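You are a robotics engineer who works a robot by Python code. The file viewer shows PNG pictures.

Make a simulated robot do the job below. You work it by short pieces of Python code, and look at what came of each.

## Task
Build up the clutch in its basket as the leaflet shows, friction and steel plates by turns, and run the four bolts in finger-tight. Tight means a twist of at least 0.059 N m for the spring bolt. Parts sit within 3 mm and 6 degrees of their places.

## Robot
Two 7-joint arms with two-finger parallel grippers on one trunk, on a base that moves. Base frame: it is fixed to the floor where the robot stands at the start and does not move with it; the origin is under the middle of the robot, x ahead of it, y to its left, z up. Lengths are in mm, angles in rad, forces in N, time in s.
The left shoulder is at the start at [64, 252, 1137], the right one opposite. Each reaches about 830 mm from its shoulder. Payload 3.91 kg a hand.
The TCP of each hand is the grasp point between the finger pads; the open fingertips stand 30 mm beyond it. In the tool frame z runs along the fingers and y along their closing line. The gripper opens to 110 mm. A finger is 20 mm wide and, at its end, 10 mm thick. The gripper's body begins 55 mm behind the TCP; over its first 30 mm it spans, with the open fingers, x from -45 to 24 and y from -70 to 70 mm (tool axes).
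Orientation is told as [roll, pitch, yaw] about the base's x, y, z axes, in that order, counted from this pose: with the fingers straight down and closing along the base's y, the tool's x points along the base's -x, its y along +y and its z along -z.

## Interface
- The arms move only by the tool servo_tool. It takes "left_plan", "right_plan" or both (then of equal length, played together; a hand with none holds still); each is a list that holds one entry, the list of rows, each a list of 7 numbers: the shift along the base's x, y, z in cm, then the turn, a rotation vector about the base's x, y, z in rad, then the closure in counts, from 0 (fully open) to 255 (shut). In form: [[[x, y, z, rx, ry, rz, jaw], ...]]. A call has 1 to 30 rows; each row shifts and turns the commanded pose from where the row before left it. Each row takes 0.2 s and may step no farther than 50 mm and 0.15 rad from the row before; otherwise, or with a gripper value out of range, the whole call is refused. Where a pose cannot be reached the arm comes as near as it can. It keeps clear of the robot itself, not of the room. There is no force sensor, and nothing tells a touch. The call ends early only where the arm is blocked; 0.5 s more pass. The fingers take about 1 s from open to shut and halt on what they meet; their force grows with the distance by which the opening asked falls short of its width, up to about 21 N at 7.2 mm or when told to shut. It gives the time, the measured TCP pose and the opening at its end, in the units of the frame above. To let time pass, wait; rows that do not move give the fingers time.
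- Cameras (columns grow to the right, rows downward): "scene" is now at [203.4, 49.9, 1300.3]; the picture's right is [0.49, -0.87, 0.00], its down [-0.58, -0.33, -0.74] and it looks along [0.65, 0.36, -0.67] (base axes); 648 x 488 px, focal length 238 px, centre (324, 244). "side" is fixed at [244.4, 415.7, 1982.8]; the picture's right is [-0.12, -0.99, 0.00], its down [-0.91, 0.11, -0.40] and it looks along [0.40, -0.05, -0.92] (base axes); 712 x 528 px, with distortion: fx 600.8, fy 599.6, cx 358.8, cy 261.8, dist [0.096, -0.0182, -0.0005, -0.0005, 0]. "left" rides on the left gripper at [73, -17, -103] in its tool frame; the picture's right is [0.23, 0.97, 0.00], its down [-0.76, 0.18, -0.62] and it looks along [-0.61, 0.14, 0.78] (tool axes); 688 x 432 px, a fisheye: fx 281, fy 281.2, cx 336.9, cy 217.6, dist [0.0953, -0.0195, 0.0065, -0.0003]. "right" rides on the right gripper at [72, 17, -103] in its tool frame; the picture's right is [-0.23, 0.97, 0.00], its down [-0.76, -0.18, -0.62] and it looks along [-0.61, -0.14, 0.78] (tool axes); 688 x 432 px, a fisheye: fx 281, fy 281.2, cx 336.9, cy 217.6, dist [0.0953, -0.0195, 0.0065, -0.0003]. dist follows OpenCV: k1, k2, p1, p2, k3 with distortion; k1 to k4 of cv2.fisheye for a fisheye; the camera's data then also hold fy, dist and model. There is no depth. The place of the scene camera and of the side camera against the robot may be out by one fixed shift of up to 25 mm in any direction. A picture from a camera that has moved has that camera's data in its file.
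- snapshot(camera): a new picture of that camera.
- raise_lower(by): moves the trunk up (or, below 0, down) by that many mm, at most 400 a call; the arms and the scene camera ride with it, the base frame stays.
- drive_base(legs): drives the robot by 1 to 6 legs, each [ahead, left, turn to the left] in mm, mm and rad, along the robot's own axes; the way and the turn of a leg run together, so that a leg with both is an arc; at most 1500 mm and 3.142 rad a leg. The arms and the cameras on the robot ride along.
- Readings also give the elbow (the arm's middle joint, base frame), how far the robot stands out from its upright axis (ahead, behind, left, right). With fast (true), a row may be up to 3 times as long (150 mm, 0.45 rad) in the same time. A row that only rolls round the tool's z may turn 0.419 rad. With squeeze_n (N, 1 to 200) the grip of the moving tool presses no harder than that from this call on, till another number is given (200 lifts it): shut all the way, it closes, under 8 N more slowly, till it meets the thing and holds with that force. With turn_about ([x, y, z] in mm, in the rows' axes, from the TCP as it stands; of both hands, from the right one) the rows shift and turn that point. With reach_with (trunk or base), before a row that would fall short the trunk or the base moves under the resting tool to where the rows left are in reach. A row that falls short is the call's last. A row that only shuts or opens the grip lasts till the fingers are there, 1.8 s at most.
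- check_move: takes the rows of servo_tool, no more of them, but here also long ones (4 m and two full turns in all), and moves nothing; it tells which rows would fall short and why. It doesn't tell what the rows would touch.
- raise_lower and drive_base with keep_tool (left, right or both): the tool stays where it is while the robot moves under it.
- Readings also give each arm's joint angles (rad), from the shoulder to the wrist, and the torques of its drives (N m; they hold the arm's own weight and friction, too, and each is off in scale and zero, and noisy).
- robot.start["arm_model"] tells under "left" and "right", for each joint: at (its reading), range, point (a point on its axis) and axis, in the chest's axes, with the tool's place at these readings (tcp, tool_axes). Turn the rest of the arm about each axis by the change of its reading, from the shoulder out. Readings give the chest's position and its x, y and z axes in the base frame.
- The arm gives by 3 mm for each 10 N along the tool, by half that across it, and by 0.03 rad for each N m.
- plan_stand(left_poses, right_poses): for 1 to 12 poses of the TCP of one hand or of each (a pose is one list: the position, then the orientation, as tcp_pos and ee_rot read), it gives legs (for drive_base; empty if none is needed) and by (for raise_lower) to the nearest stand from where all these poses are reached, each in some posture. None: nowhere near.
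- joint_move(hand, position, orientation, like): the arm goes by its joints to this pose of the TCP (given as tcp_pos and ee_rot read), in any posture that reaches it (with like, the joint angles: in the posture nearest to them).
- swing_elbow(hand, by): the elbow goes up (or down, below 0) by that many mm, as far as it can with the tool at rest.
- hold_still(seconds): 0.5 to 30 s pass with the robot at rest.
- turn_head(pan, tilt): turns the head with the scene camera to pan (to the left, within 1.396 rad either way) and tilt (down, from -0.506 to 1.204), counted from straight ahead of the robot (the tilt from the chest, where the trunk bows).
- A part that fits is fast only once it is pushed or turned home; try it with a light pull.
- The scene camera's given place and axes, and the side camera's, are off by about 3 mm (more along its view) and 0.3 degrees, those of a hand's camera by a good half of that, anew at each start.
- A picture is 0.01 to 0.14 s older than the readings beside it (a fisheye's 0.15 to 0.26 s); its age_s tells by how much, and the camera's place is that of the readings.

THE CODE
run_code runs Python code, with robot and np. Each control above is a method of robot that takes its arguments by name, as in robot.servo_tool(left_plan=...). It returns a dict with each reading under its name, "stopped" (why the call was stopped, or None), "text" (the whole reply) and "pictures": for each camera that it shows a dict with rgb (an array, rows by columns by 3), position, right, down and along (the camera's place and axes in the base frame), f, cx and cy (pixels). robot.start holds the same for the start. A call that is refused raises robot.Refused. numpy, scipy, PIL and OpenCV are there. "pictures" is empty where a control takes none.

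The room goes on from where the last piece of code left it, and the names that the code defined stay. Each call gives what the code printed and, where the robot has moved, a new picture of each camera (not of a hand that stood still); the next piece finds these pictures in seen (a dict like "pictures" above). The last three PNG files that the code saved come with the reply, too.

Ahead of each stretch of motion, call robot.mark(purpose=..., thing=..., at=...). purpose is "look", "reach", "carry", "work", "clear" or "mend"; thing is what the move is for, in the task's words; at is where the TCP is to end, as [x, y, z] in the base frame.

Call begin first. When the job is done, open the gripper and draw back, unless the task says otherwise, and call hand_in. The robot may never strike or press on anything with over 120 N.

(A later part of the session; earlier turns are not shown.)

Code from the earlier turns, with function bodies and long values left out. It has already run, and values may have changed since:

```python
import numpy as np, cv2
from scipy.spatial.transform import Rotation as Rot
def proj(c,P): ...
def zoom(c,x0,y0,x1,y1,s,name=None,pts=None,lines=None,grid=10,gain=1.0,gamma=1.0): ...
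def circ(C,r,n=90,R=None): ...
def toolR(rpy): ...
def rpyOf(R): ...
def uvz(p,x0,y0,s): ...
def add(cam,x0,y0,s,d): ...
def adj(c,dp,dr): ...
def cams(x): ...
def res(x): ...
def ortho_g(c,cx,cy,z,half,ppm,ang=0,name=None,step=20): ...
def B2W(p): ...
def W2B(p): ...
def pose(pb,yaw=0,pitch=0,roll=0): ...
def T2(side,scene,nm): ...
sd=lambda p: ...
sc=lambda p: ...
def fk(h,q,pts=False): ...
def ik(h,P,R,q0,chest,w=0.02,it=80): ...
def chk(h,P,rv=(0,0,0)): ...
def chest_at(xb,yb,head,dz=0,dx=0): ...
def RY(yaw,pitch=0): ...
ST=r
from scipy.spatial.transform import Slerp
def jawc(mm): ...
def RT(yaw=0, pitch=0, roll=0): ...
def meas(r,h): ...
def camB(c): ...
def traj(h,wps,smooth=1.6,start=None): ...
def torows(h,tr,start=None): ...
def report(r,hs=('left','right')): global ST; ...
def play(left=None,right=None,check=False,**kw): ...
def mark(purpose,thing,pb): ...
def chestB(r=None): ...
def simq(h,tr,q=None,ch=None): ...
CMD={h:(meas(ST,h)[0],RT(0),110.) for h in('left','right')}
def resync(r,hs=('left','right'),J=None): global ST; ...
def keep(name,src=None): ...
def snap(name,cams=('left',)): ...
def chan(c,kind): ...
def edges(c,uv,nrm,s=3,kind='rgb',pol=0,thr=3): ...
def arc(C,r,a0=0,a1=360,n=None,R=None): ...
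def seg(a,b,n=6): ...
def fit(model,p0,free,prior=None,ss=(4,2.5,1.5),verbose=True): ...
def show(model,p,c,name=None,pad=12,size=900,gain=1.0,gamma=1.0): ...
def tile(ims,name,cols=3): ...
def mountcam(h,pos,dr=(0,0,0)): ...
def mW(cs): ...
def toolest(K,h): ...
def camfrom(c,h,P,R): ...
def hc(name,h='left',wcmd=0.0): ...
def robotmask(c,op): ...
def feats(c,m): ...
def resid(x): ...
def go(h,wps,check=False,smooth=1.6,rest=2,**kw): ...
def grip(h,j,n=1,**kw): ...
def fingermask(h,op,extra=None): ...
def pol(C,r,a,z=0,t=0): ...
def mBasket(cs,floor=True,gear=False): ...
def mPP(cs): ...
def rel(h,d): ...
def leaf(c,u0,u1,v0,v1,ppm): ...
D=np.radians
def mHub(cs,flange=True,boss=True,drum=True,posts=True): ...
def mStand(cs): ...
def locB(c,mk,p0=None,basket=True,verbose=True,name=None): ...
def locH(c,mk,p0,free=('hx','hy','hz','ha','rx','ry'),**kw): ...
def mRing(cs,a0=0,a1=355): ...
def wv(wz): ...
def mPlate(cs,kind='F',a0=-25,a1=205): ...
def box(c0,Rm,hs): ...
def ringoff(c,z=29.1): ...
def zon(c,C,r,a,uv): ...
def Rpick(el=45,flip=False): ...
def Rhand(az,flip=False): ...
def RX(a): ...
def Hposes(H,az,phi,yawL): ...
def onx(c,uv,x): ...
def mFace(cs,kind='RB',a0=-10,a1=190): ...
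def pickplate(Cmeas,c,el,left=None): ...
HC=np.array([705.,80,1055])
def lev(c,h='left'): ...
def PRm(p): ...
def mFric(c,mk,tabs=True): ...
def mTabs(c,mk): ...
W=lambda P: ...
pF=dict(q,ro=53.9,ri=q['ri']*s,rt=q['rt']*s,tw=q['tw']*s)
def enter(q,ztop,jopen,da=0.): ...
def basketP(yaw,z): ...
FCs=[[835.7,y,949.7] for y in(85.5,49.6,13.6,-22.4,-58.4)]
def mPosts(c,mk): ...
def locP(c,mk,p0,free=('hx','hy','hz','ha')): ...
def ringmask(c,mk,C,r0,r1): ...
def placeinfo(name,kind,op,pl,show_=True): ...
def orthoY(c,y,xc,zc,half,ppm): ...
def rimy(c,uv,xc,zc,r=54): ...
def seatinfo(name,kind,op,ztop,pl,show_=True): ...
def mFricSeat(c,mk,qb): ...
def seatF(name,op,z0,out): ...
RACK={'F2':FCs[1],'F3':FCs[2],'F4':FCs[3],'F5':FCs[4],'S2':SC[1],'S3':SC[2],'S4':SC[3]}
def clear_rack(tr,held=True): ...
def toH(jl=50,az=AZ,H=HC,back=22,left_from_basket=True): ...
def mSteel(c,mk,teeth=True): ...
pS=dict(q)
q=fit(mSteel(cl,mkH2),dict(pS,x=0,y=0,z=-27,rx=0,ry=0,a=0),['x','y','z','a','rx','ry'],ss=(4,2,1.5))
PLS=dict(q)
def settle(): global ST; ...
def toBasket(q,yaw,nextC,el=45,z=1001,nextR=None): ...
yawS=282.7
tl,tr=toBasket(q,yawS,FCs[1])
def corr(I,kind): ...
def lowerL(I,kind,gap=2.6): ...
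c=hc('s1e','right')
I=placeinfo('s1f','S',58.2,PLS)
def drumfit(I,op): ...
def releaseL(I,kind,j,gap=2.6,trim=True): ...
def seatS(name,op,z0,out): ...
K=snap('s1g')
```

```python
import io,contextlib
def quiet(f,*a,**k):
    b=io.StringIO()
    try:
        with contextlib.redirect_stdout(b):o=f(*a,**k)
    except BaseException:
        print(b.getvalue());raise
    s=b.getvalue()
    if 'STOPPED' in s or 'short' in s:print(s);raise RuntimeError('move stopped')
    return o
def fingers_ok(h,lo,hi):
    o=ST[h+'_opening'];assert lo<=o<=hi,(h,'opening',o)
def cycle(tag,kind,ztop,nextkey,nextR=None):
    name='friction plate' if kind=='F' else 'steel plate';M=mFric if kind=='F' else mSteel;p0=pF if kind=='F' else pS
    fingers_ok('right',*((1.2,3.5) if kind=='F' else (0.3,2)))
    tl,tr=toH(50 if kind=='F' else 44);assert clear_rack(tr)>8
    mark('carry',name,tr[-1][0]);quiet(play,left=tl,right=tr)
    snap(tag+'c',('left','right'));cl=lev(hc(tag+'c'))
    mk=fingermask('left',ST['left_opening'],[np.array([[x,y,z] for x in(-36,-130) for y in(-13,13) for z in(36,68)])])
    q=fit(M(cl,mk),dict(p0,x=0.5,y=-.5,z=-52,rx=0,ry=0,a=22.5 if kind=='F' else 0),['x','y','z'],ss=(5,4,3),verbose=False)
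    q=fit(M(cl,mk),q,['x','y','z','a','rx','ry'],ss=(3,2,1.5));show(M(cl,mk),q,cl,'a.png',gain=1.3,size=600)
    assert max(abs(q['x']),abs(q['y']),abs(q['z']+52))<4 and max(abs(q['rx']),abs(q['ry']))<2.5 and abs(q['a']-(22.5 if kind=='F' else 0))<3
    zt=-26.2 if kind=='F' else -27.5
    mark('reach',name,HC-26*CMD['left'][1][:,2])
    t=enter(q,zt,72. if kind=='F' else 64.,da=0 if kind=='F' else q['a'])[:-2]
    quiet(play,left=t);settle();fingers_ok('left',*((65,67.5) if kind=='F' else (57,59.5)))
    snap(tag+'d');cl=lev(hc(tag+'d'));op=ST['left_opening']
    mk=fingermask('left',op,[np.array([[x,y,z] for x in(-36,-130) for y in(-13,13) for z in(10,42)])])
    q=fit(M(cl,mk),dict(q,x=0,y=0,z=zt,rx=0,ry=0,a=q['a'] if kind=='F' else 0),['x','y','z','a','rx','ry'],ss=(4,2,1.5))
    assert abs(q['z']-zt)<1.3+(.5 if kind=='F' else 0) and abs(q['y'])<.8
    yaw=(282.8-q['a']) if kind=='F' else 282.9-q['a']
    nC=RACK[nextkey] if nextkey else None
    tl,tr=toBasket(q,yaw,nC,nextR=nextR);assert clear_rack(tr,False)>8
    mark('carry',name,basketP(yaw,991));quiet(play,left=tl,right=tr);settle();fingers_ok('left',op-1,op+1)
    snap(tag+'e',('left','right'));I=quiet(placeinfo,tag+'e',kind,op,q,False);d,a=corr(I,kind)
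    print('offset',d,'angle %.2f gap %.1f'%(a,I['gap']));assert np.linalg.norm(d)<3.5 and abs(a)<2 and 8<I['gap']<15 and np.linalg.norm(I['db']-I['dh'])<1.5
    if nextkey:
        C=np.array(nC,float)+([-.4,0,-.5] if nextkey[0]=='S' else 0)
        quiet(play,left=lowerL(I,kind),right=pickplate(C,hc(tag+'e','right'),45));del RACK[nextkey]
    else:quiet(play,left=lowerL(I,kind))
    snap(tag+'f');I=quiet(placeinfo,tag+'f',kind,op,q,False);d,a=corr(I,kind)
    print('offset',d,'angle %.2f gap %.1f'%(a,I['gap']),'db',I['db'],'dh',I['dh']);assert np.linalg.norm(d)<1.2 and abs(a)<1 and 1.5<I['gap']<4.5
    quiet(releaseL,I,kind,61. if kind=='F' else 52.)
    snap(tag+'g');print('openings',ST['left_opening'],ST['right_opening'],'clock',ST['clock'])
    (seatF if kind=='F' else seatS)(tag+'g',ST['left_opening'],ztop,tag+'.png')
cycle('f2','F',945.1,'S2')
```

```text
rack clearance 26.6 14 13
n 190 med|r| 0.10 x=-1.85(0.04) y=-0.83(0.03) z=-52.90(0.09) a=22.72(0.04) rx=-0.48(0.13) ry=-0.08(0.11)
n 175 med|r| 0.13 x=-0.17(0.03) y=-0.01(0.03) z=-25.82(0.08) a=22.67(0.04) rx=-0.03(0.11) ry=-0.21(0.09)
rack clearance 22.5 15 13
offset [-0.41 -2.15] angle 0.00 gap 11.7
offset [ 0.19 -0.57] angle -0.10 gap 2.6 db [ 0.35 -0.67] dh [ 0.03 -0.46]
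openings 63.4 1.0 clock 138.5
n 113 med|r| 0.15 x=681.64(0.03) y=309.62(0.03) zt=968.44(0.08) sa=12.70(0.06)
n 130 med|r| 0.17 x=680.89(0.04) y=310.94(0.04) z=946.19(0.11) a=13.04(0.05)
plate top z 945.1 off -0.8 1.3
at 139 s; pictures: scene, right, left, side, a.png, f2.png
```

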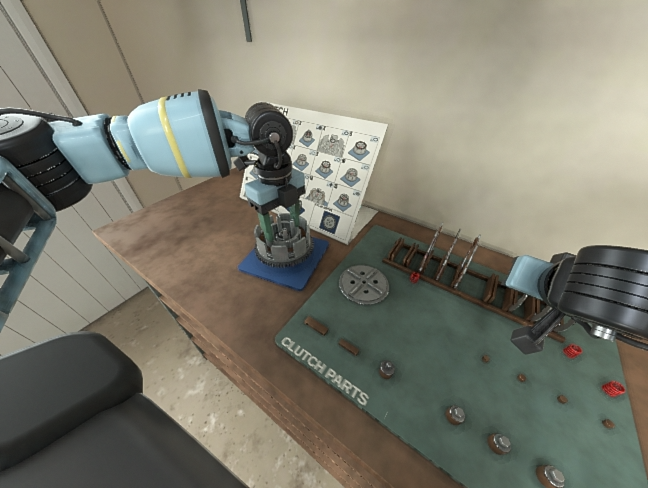

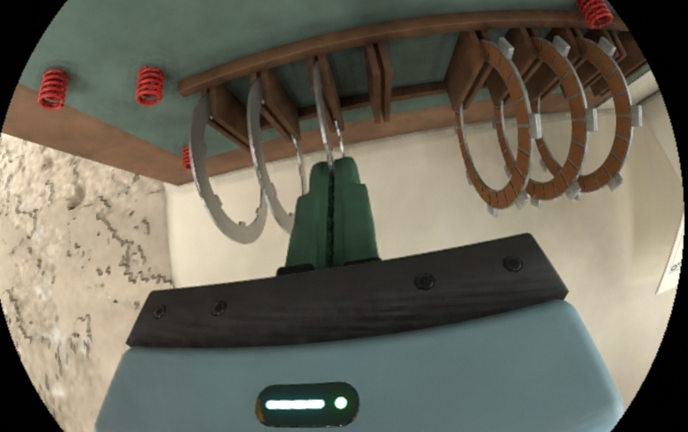

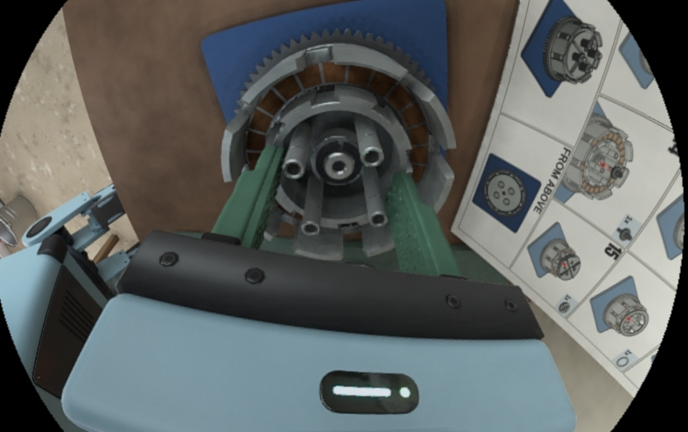

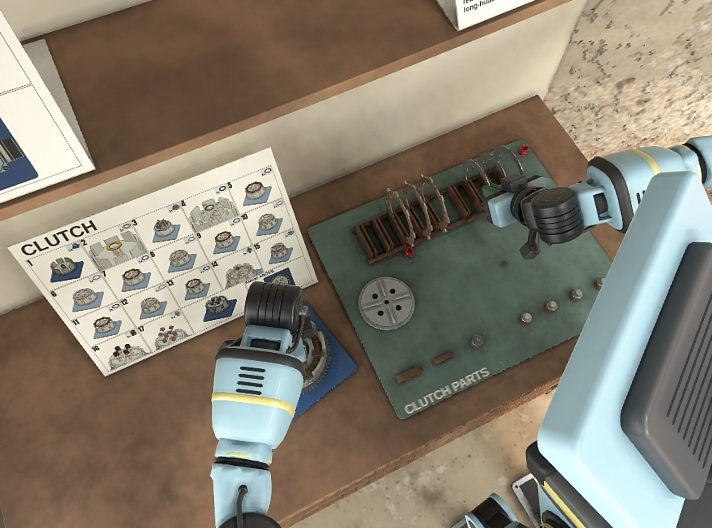

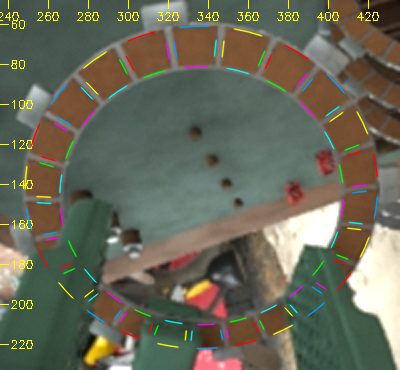

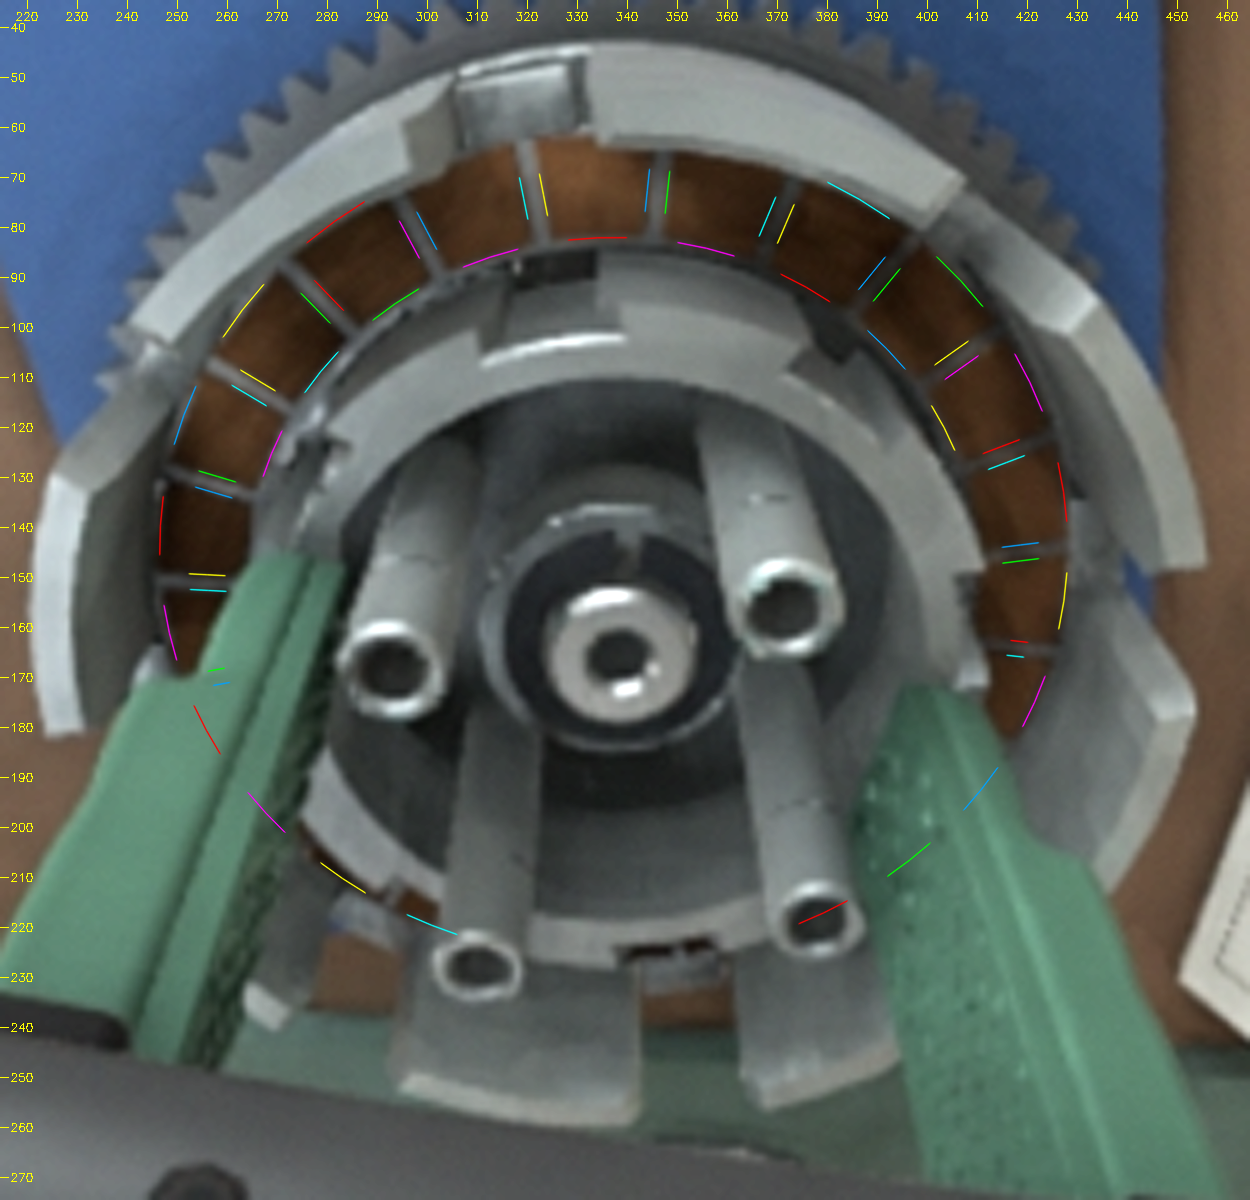

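```python
_tb=toBasket
def toBasket(q,yaw,nextC,**k):
    d=Rot.from_euler('z',-D(yaw)).apply([.3,1.6,0])
    return _tb(dict(q,x=q['x']+d[0],y=q['y']+d[1]),yaw,nextC,**k)
cycle('s2','S',946.8,'F3')
```

```text
rack clearance 25.3 14 13
n 114 med|r| 0.26 x=0.85(0.05) y=-0.45(0.04) z=-53.05(0.12) a=0.39(0.08) rx=-0.39(0.18) ry=0.41(0.15)
n 112 med|r| 0.30 x=0.08(0.04) y=0.09(0.03) z=-28.14(0.10) a=0.02(0.07) rx=-0.52(0.16) ry=-0.36(0.12)
rack clearance 18.4 17 13
offset [0.64 0.31] angle 0.56 gap 11.8
offset [ 0.06 -0.36] angle -0.11 gap 2.4 db [ 0.33 -0.56] dh [-0.2  -0.15]
openings 50.0 2.0 clock 156.4
n 100 med|r| 0.10 x=683.63(0.03) y=309.44(0.03) zt=967.65(0.08) sa=12.72(0.06)
at 156 s; pictures: scene, right, left, side, a.png, s2.png
```

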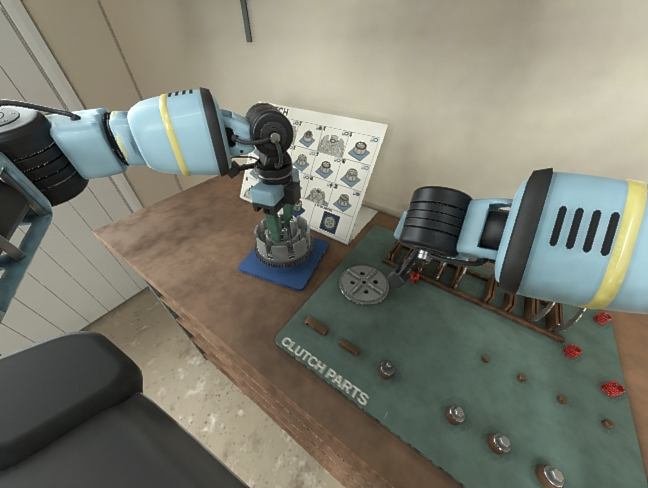

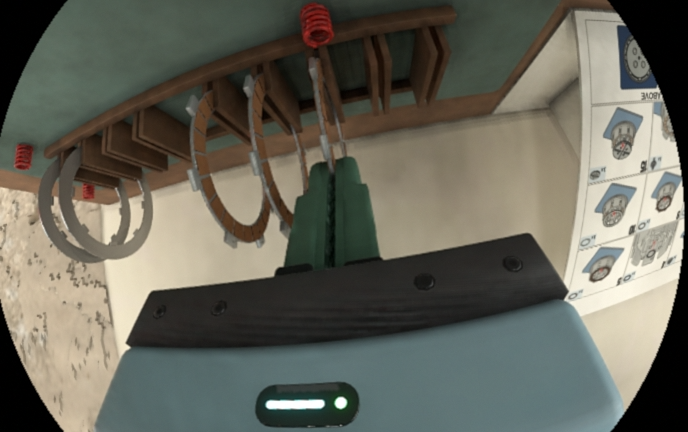

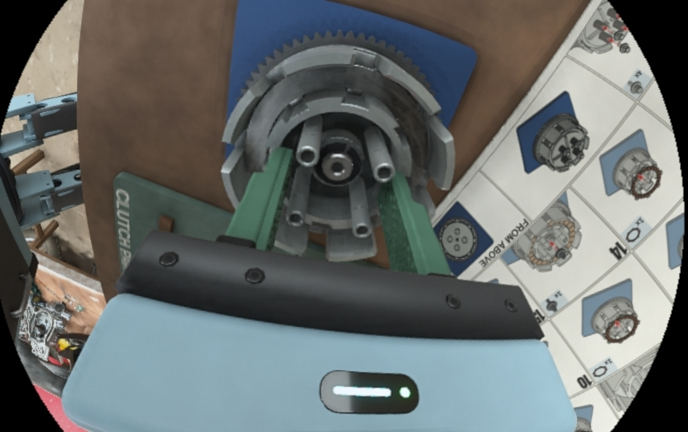

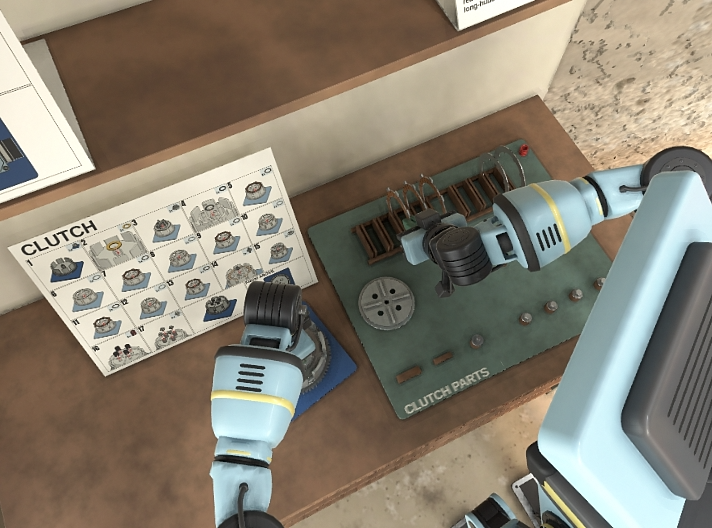

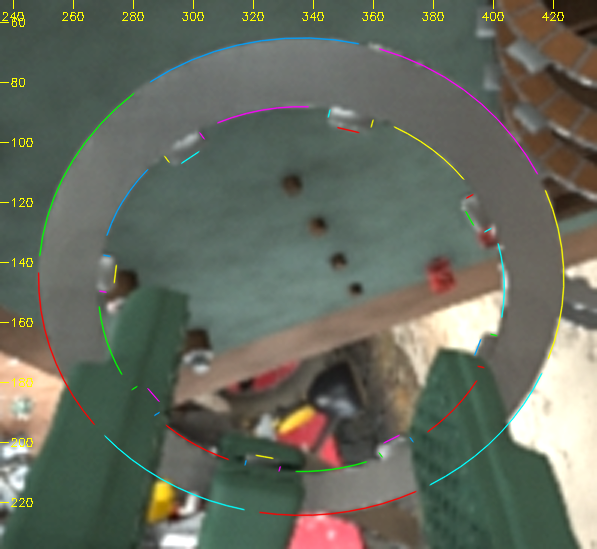

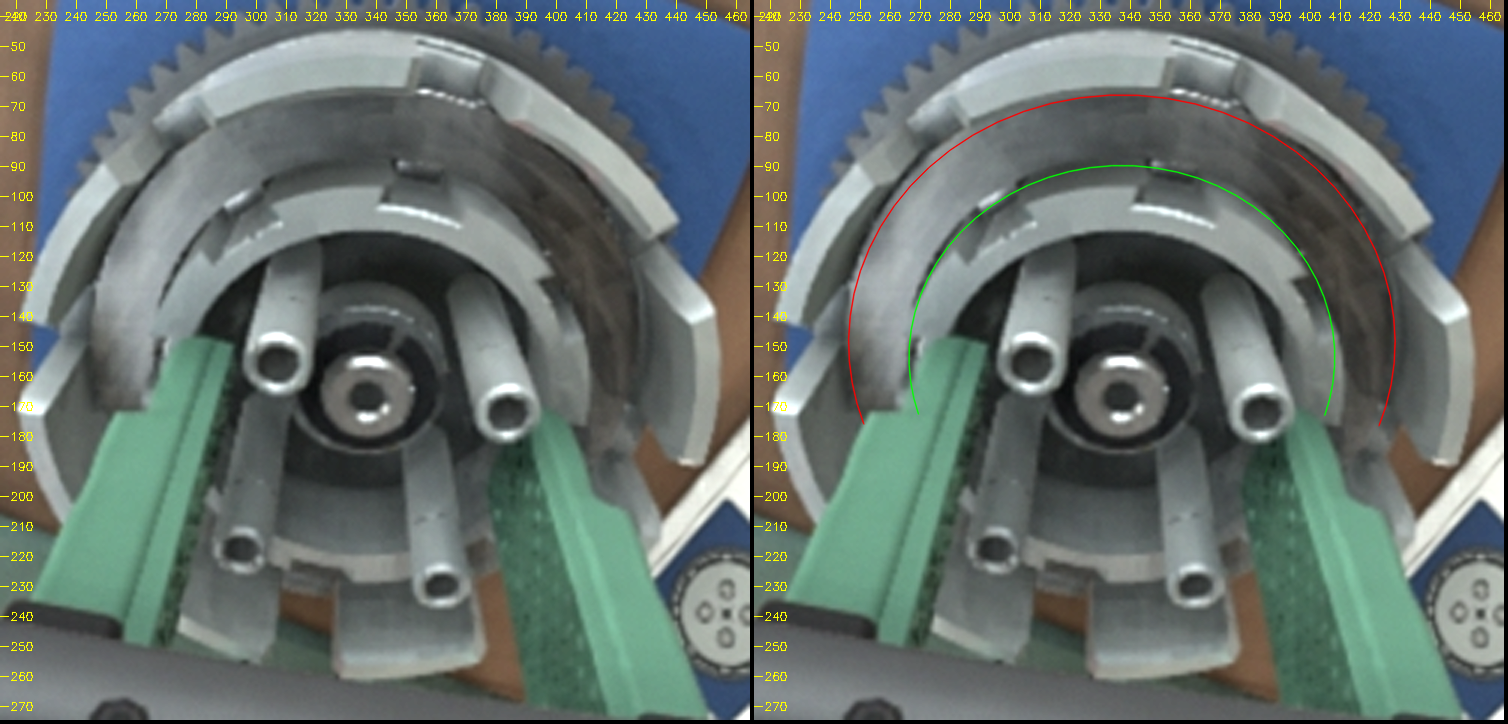

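```python
cycle('f3','F',949.9,'S3')
```

```text
rack clearance 25.2 14 13
n 190 med|r| 0.11 x=-2.66(0.04) y=-1.58(0.03) z=-52.22(0.09) a=22.50(0.04) rx=-0.79(0.13) ry=0.58(0.12)
n 177 med|r| 0.14 x=-0.09(0.04) y=-0.04(0.03) z=-26.72(0.08) a=22.75(0.04) rx=0.29(0.11) ry=0.07(0.09)
rack clearance 22.5 15 13
offset [0.47 0.51] angle -0.01 gap 12.1
offset [ 0.01 -0.62] angle -0.09 gap 2.4 db [ 0.14 -0.76] dh [-0.12 -0.48]
openings 63.3 0.9 clock 174.6
n 111 med|r| 0.20 x=682.54(0.03) y=310.06(0.03) zt=967.37(0.08) sa=12.56(0.06)
n 146 med|r| 0.17 x=682.36(0.04) y=310.73(0.04) z=949.52(0.10) a=12.69(0.05)
plate top z 949.5 off -0.2 0.7
at 175 s; pictures: scene, right, left, side, a.png, f3.png
```

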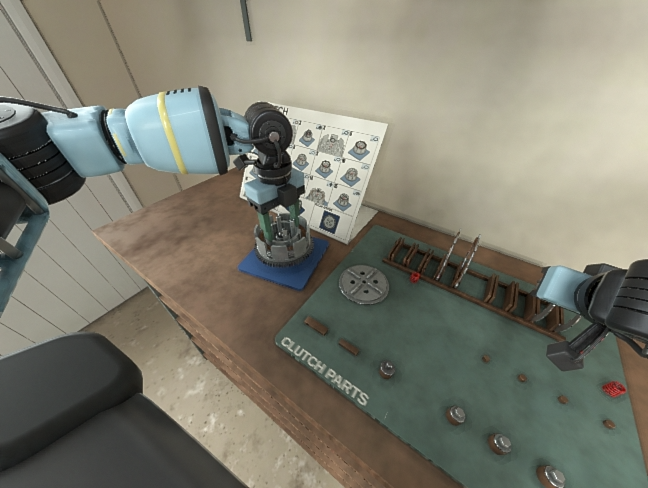

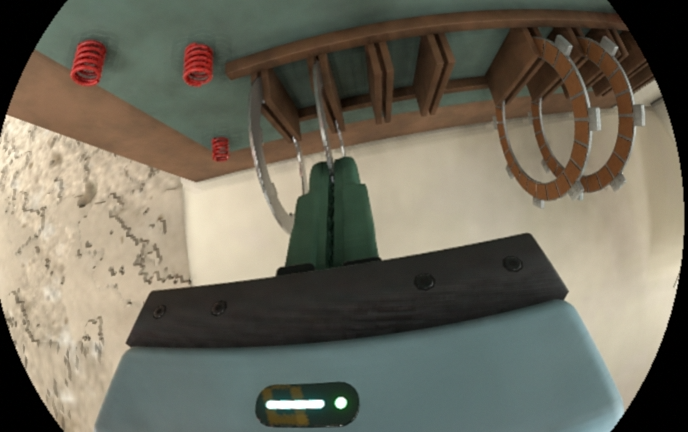

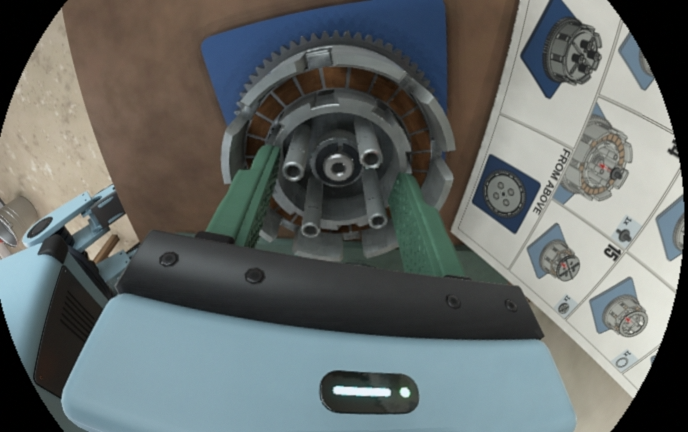

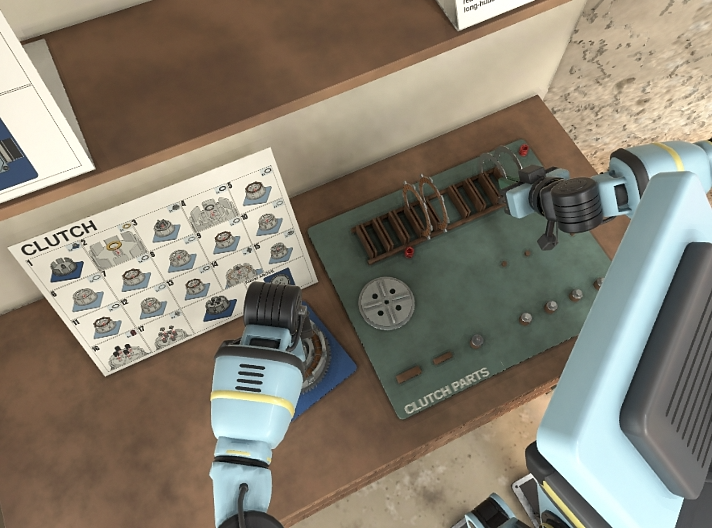

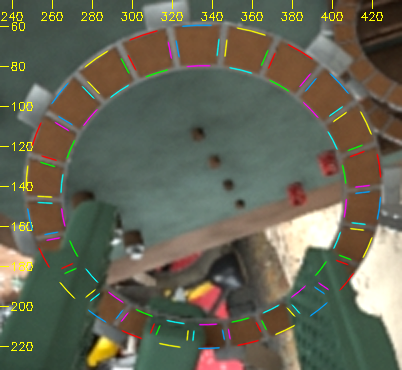

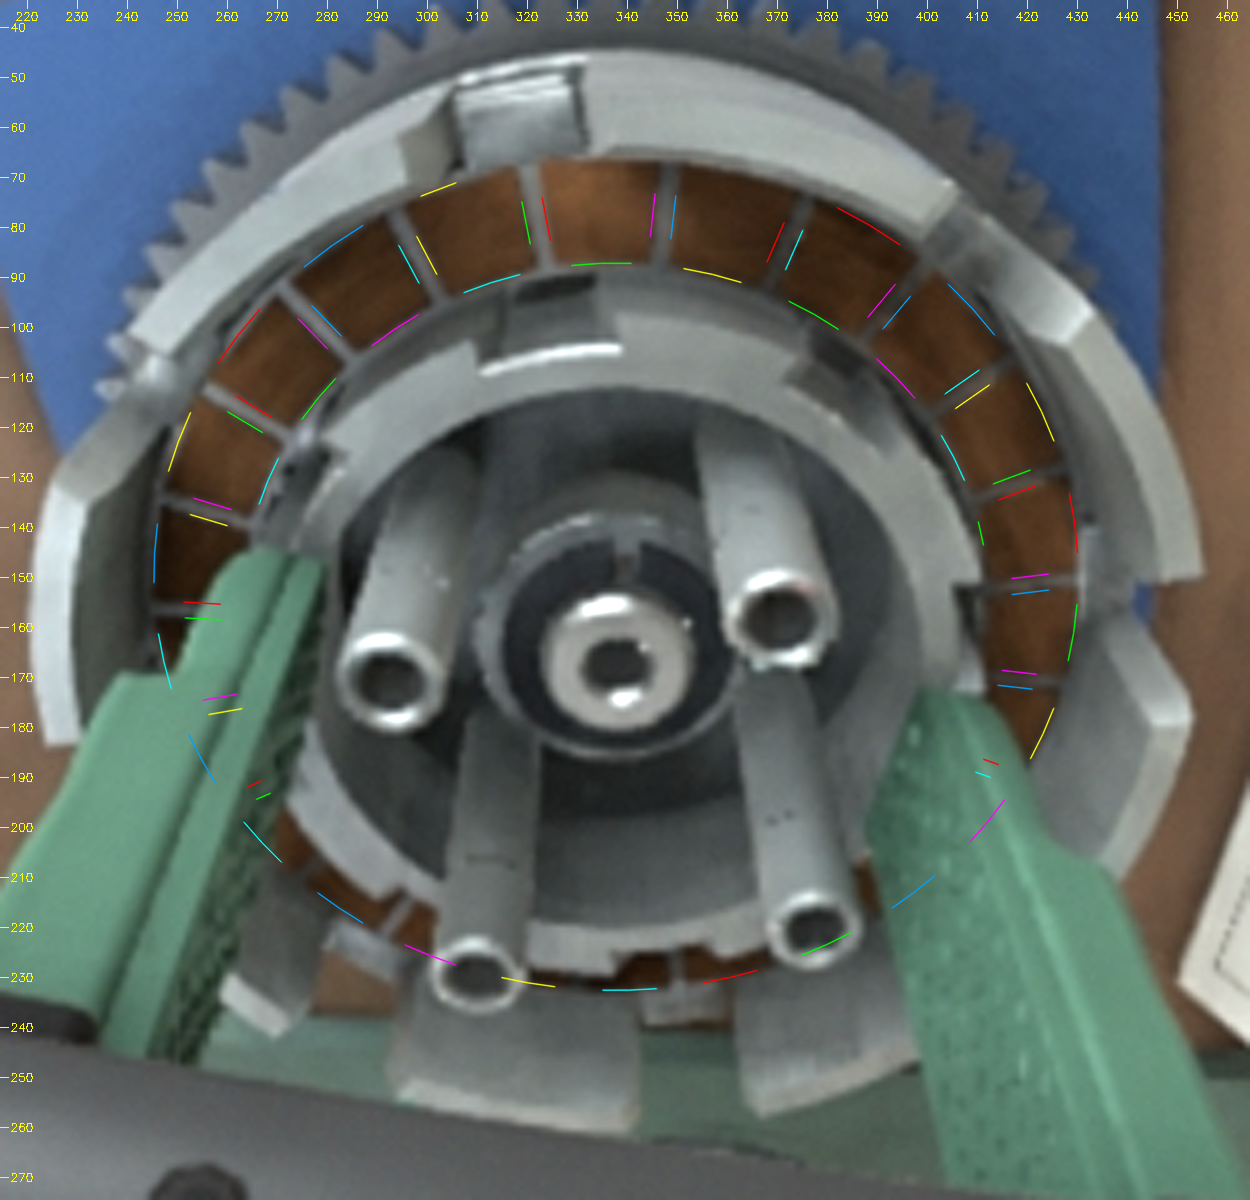

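```python
cycle('s3','S',951.3,'F4')
```

```text
rack clearance 25.1 14 13
n 116 med|r| 0.25 x=4.12(0.05) y=-0.65(0.04) z=-51.93(0.12) a=0.04(0.08) rx=-0.74(0.19) ry=0.06(0.16)
Traceback (most recent call last):
  File "code79", line 1, in <module>
    cycle('s3','S',951.3,'F4')
    ~~~~~^^^^^^^^^^^^^^^^^^^^^
  File "code76", line 23, in cycle
    assert max(abs(q['x']),abs(q['y']),abs(q['z']+52))<4 and max(abs(q['rx']),abs(q['ry']))<2.5 and abs(q['a']-(22.5 if kind=='F' else 0))<3
           ^^^^^^^^^^^^^^^^^^^^^^^^^^^^^^^^^^^^^^^^^^^^^^^^^^^^^^^^^^^^^^^^^^^^^^^^^^^^^^^^^^^^^^^^^^^^^^^^^^^^^^^^^^^^^^^^^^^^^^^^^^^^^^^^^
AssertionError
at 178 s; pictures: scene, right, left, side, a.png
```

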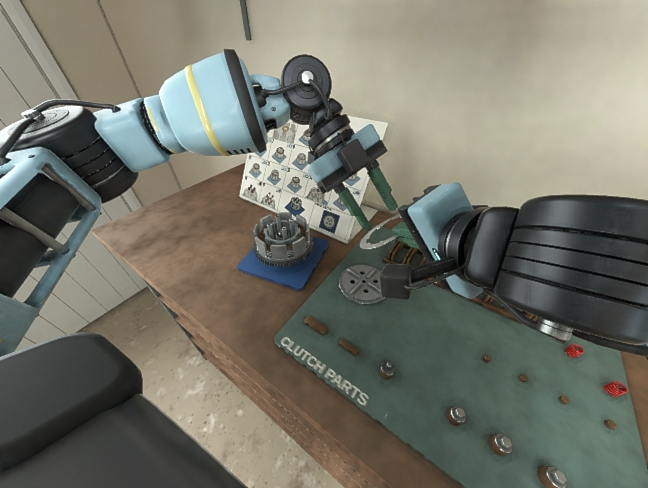

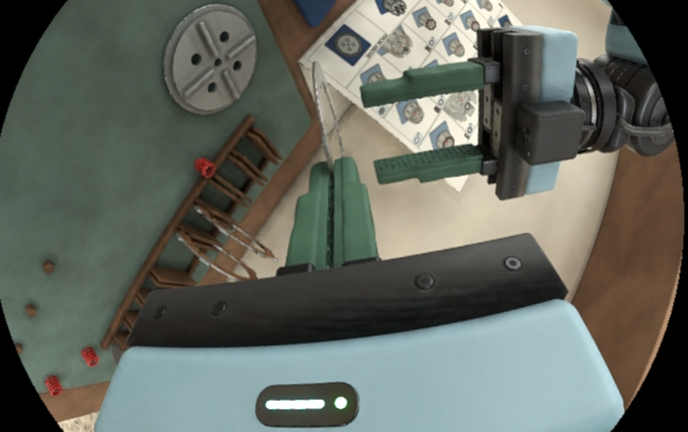

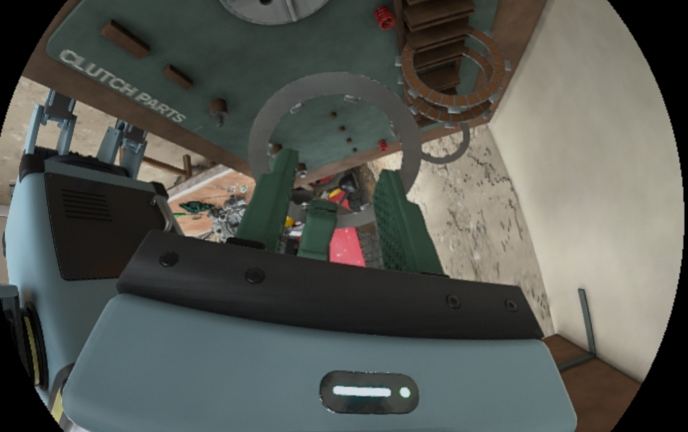

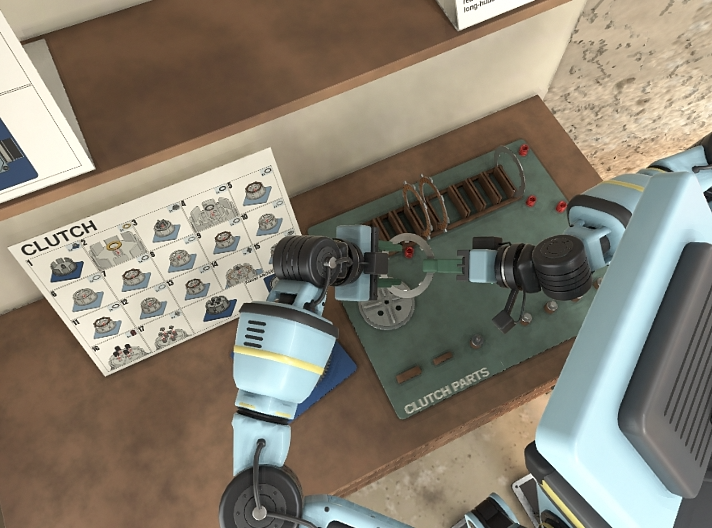

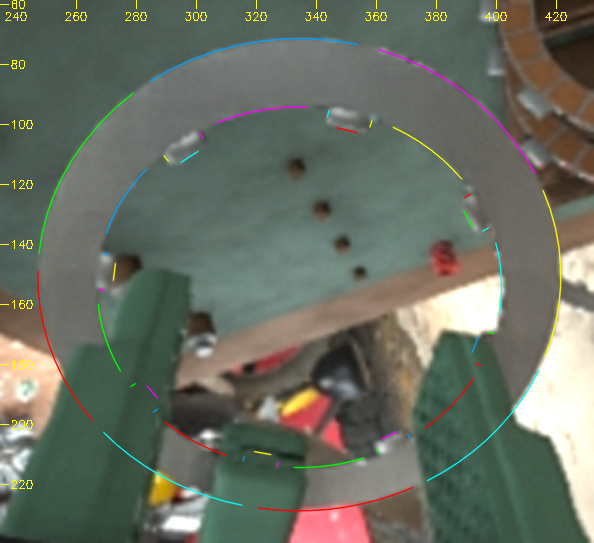

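```python
import inspect, dis
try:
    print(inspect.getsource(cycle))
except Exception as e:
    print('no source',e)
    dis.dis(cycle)
```

```text
at 178 s; pictures: none, as the robot has not moved
```

```python
def cycle(tag,kind,ztop,nextkey,nextR=None,resume=False):
    name='friction plate' if kind=='F' else 'steel plate';M=mFric if kind=='F' else mSteel;p0=pF if kind=='F' else pS
    fingers_ok('right',*((1.2,3.5) if kind=='F' else (0.3,2)))
    if not resume:
        tl,tr=toH(50 if kind=='F' else 44);assert clear_rack(tr)>8
        mark('carry',name,tr[-1][0]);quiet(play,left=tl,right=tr)
        snap(tag+'c',('left','right'))
    cl=lev(hc(tag+'c'))
    mk=fingermask('left',ST['left_opening'],[np.array([[x,y,z] for x in(-36,-130) for y in(-13,13) for z in(36,68)])])
    q=fit(M(cl,mk),dict(p0,x=0.5 if kind=='F' else 3,y=-.5,z=-52,rx=0,ry=0,a=22.5 if kind=='F' else 0),['x','y','z'],ss=(5,4,3),verbose=False)
    q=fit(M(cl,mk),q,['x','y','z','a','rx','ry'],ss=(3,2,1.5));show(M(cl,mk),q,cl,tag+'_h.png',gain=1.3,size=600)
    assert abs(q['x'])<7 and max(abs(q['y']),abs(q['z']+52))<4 and max(abs(q['rx']),abs(q['ry']))<2.5 and abs(q['a']-(22.5 if kind=='F' else 0))<3
    zt=-26.2 if kind=='F' else -27.5
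    mark('reach',name,HC-26*CMD['left'][1][:,2])
    t=enter(q,zt,72. if kind=='F' else 64.,da=0 if kind=='F' else q['a'])[:-2]
    quiet(play,left=t);settle();fingers_ok('left',*((65,67.5) if kind=='F' else (57,59.5)))
    snap(tag+'d');cl=lev(hc(tag+'d'));op=ST['left_opening']
    mk=fingermask('left',op,[np.array([[x,y,z] for x in(-36,-130) for y in(-13,13) for z in(10,42)])])
    q=fit(M(cl,mk),dict(q,x=0,y=0,z=zt,rx=0,ry=0,a=q['a'] if kind=='F' else 0),['x','y','z','a','rx','ry'],ss=(4,2,1.5))
    globals()['LASTQ']=(q,op)
    assert abs(q['z']-zt)<1.3+(.5 if kind=='F' else 0) and abs(q['y'])<.8
    yaw=(282.8-q['a']) if kind=='F' else 282.9-q['a']
    nC=RACK[nextkey] if nextkey else None
    tl,tr=toBasket(q,yaw,nC,nextR=nextR);assert clear_rack(tr,False)>8
    mark('carry',name,basketP(yaw,991));quiet(play,left=tl,right=tr);settle();fingers_ok('left',op-1,op+1)
    snap(tag+'e',('left','right'));I=quiet(placeinfo,tag+'e',kind,op,q,False);d,a=corr(I,kind)
    print('offset',d,'angle %.2f gap %.1f'%(a,I['gap']));assert np.linalg.norm(d)<3.5 and abs(a)<2 and 8<I['gap']<15 and np.linalg.norm(I['db']-I['dh'])<1.5
    if nextkey:
        C=np.array(nC,float)+([-.4,0,-.5] if nextkey[0]=='S' else 0)
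        quiet(play,left=lowerL(I,kind),right=pickplate(C,hc(tag+'e','right'),45));del RACK[nextkey]
    else:quiet(play,left=lowerL(I,kind))
    snap(tag+'f');I=quiet(placeinfo,tag+'f',kind,op,q,False);d,a=corr(I,kind)
    print('offset',d,'angle %.2f gap %.1f'%(a,I['gap']),'db',I['db'],'dh',I['dh']);assert np.linalg.norm(d)<1.2 and abs(a)<1 and 1.5<I['gap']<4.5
    quiet(releaseL,I,kind,61. if kind=='F' else 52.)
    snap(tag+'g');print('openings',ST['left_opening'],ST['right_opening'],'clock',ST['clock'])
    (seatF if kind=='F' else seatS)(tag+'g',ST['left_opening'],ztop,tag+'.png')
cycle('s3','S',951.3,'F4',resume=True)
```

```text
n 116 med|r| 0.25 x=4.12(0.05) y=-0.65(0.04) z=-51.93(0.12) a=0.04(0.08) rx=-0.74(0.19) ry=0.06(0.16)
n 115 med|r| 0.31 x=-0.40(0.04) y=0.14(0.03) z=-28.39(0.10) a=0.26(0.07) rx=-0.21(0.15) ry=0.63(0.11)
rack clearance 18.4 17 13
offset [ 0.87 -0.04] angle 0.47 gap 11.3
offset [-0.2   0.32] angle -0.26 gap 2.6 db [0.06 0.09] dh [-0.46  0.56]
openings 55.0 2.0 clock 193.1
n 97 med|r| 0.10 x=682.77(0.03) y=310.03(0.03) zt=967.20(0.09) sa=12.70(0.06)
at 193 s; pictures: scene, right, left, side, s3_h.png, s3.png
```

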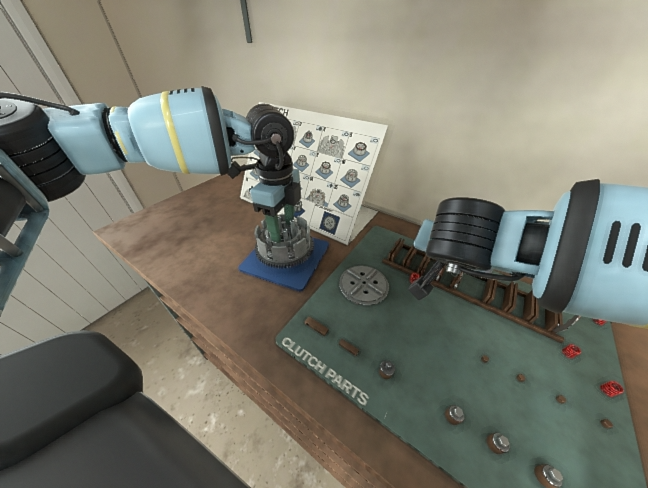

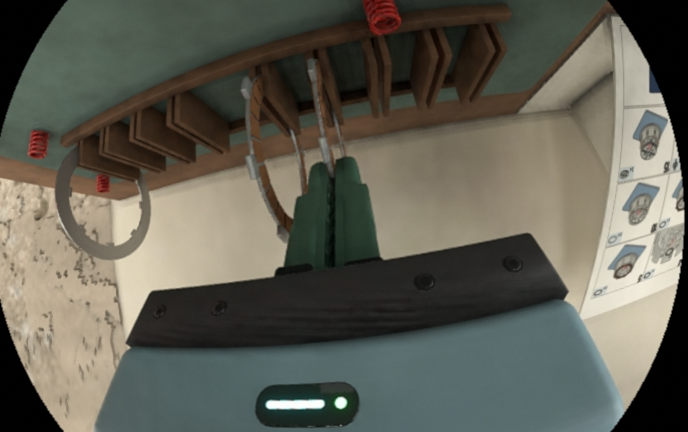

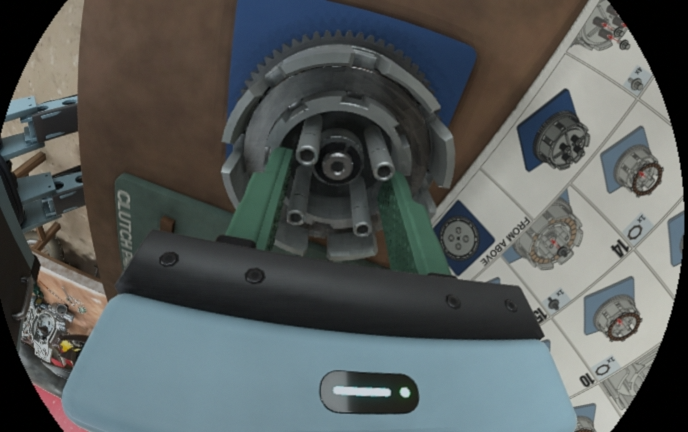

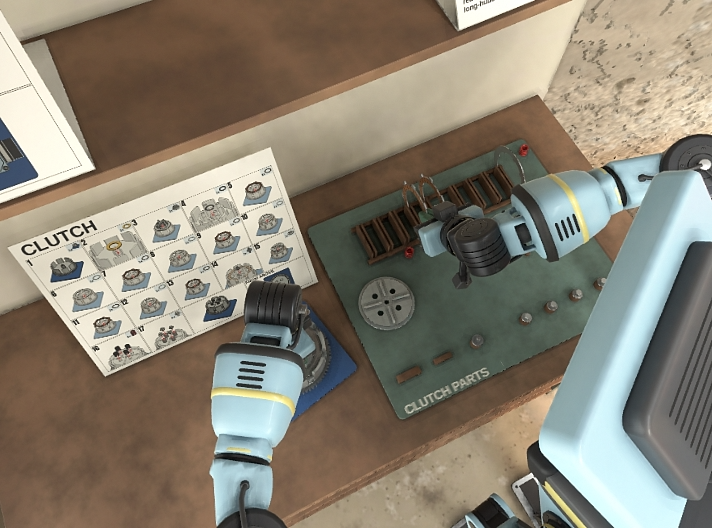

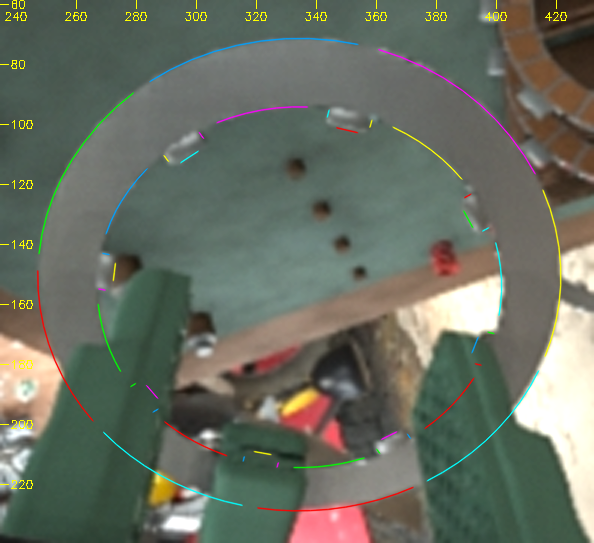

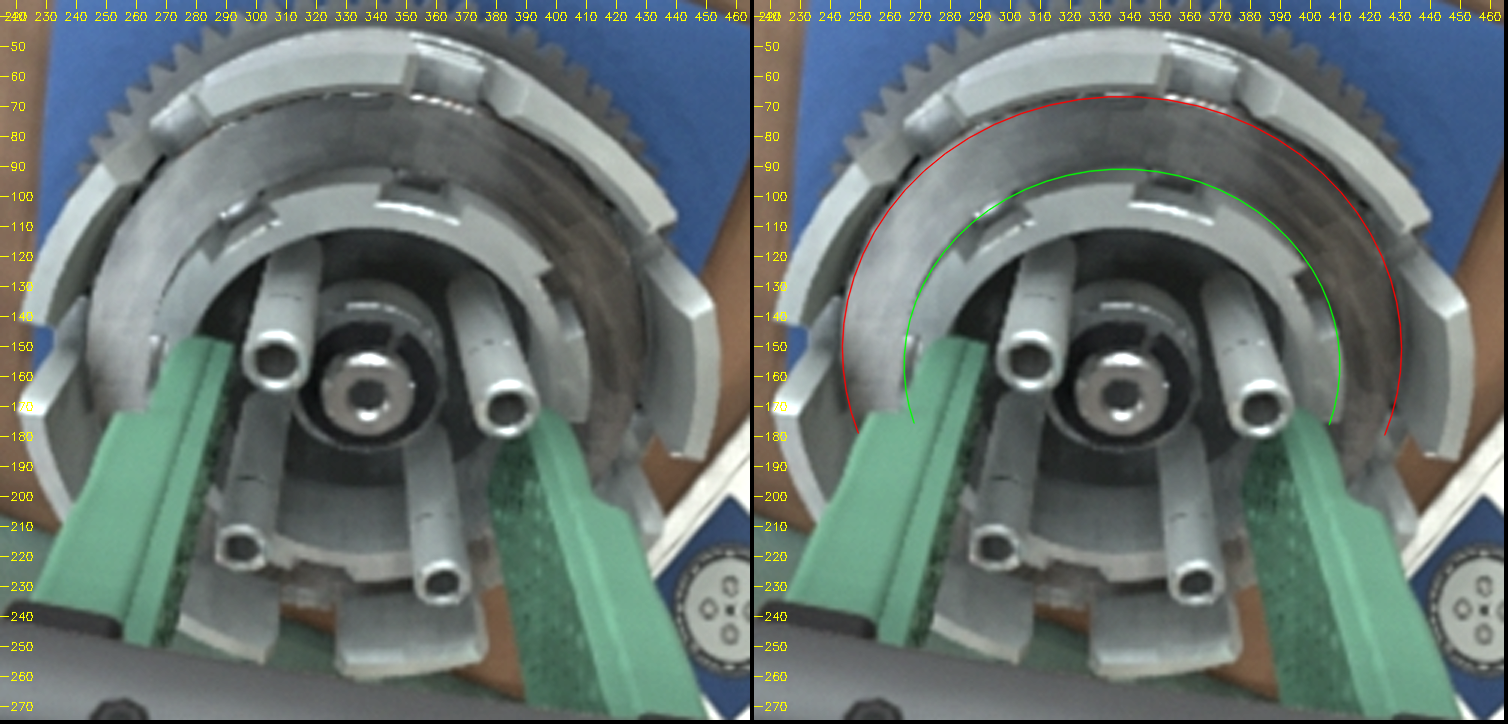

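```python
RACK['S4']=[834.0,-230,946.2]
cycle('f4','F',954.3,'S4')
```

```text
rack clearance 26.4 14 13
n 183 med|r| 0.12 x=1.00(0.04) y=-1.54(0.03) z=-50.72(0.09) a=22.67(0.04) rx=-0.46(0.12) ry=1.09(0.11)
n 173 med|r| 0.17 x=1.09(0.04) y=0.02(0.03) z=-26.56(0.08) a=22.94(0.04) rx=-0.29(0.11) ry=0.30(0.09)
rack clearance 26.8 15 13
offset [1.46 0.  ] angle 0.13 gap 11.0
offset [-0.12 -0.48] angle 0.09 gap 2.6 db [ 0.05 -0.65] dh [-0.3  -0.31]
openings 60.7 1.0 clock 211.6
n 109 med|r| 0.17 x=682.70(0.03) y=310.22(0.03) zt=967.60(0.08) sa=12.74(0.06)
n 166 med|r| 0.15 x=682.67(0.03) y=311.17(0.03) z=954.02(0.09) a=12.06(0.04)
plate top z 953.8 off -0.0 1.0
at 212 s; pictures: scene, right, left, side, f4_h.png, f4.png
```

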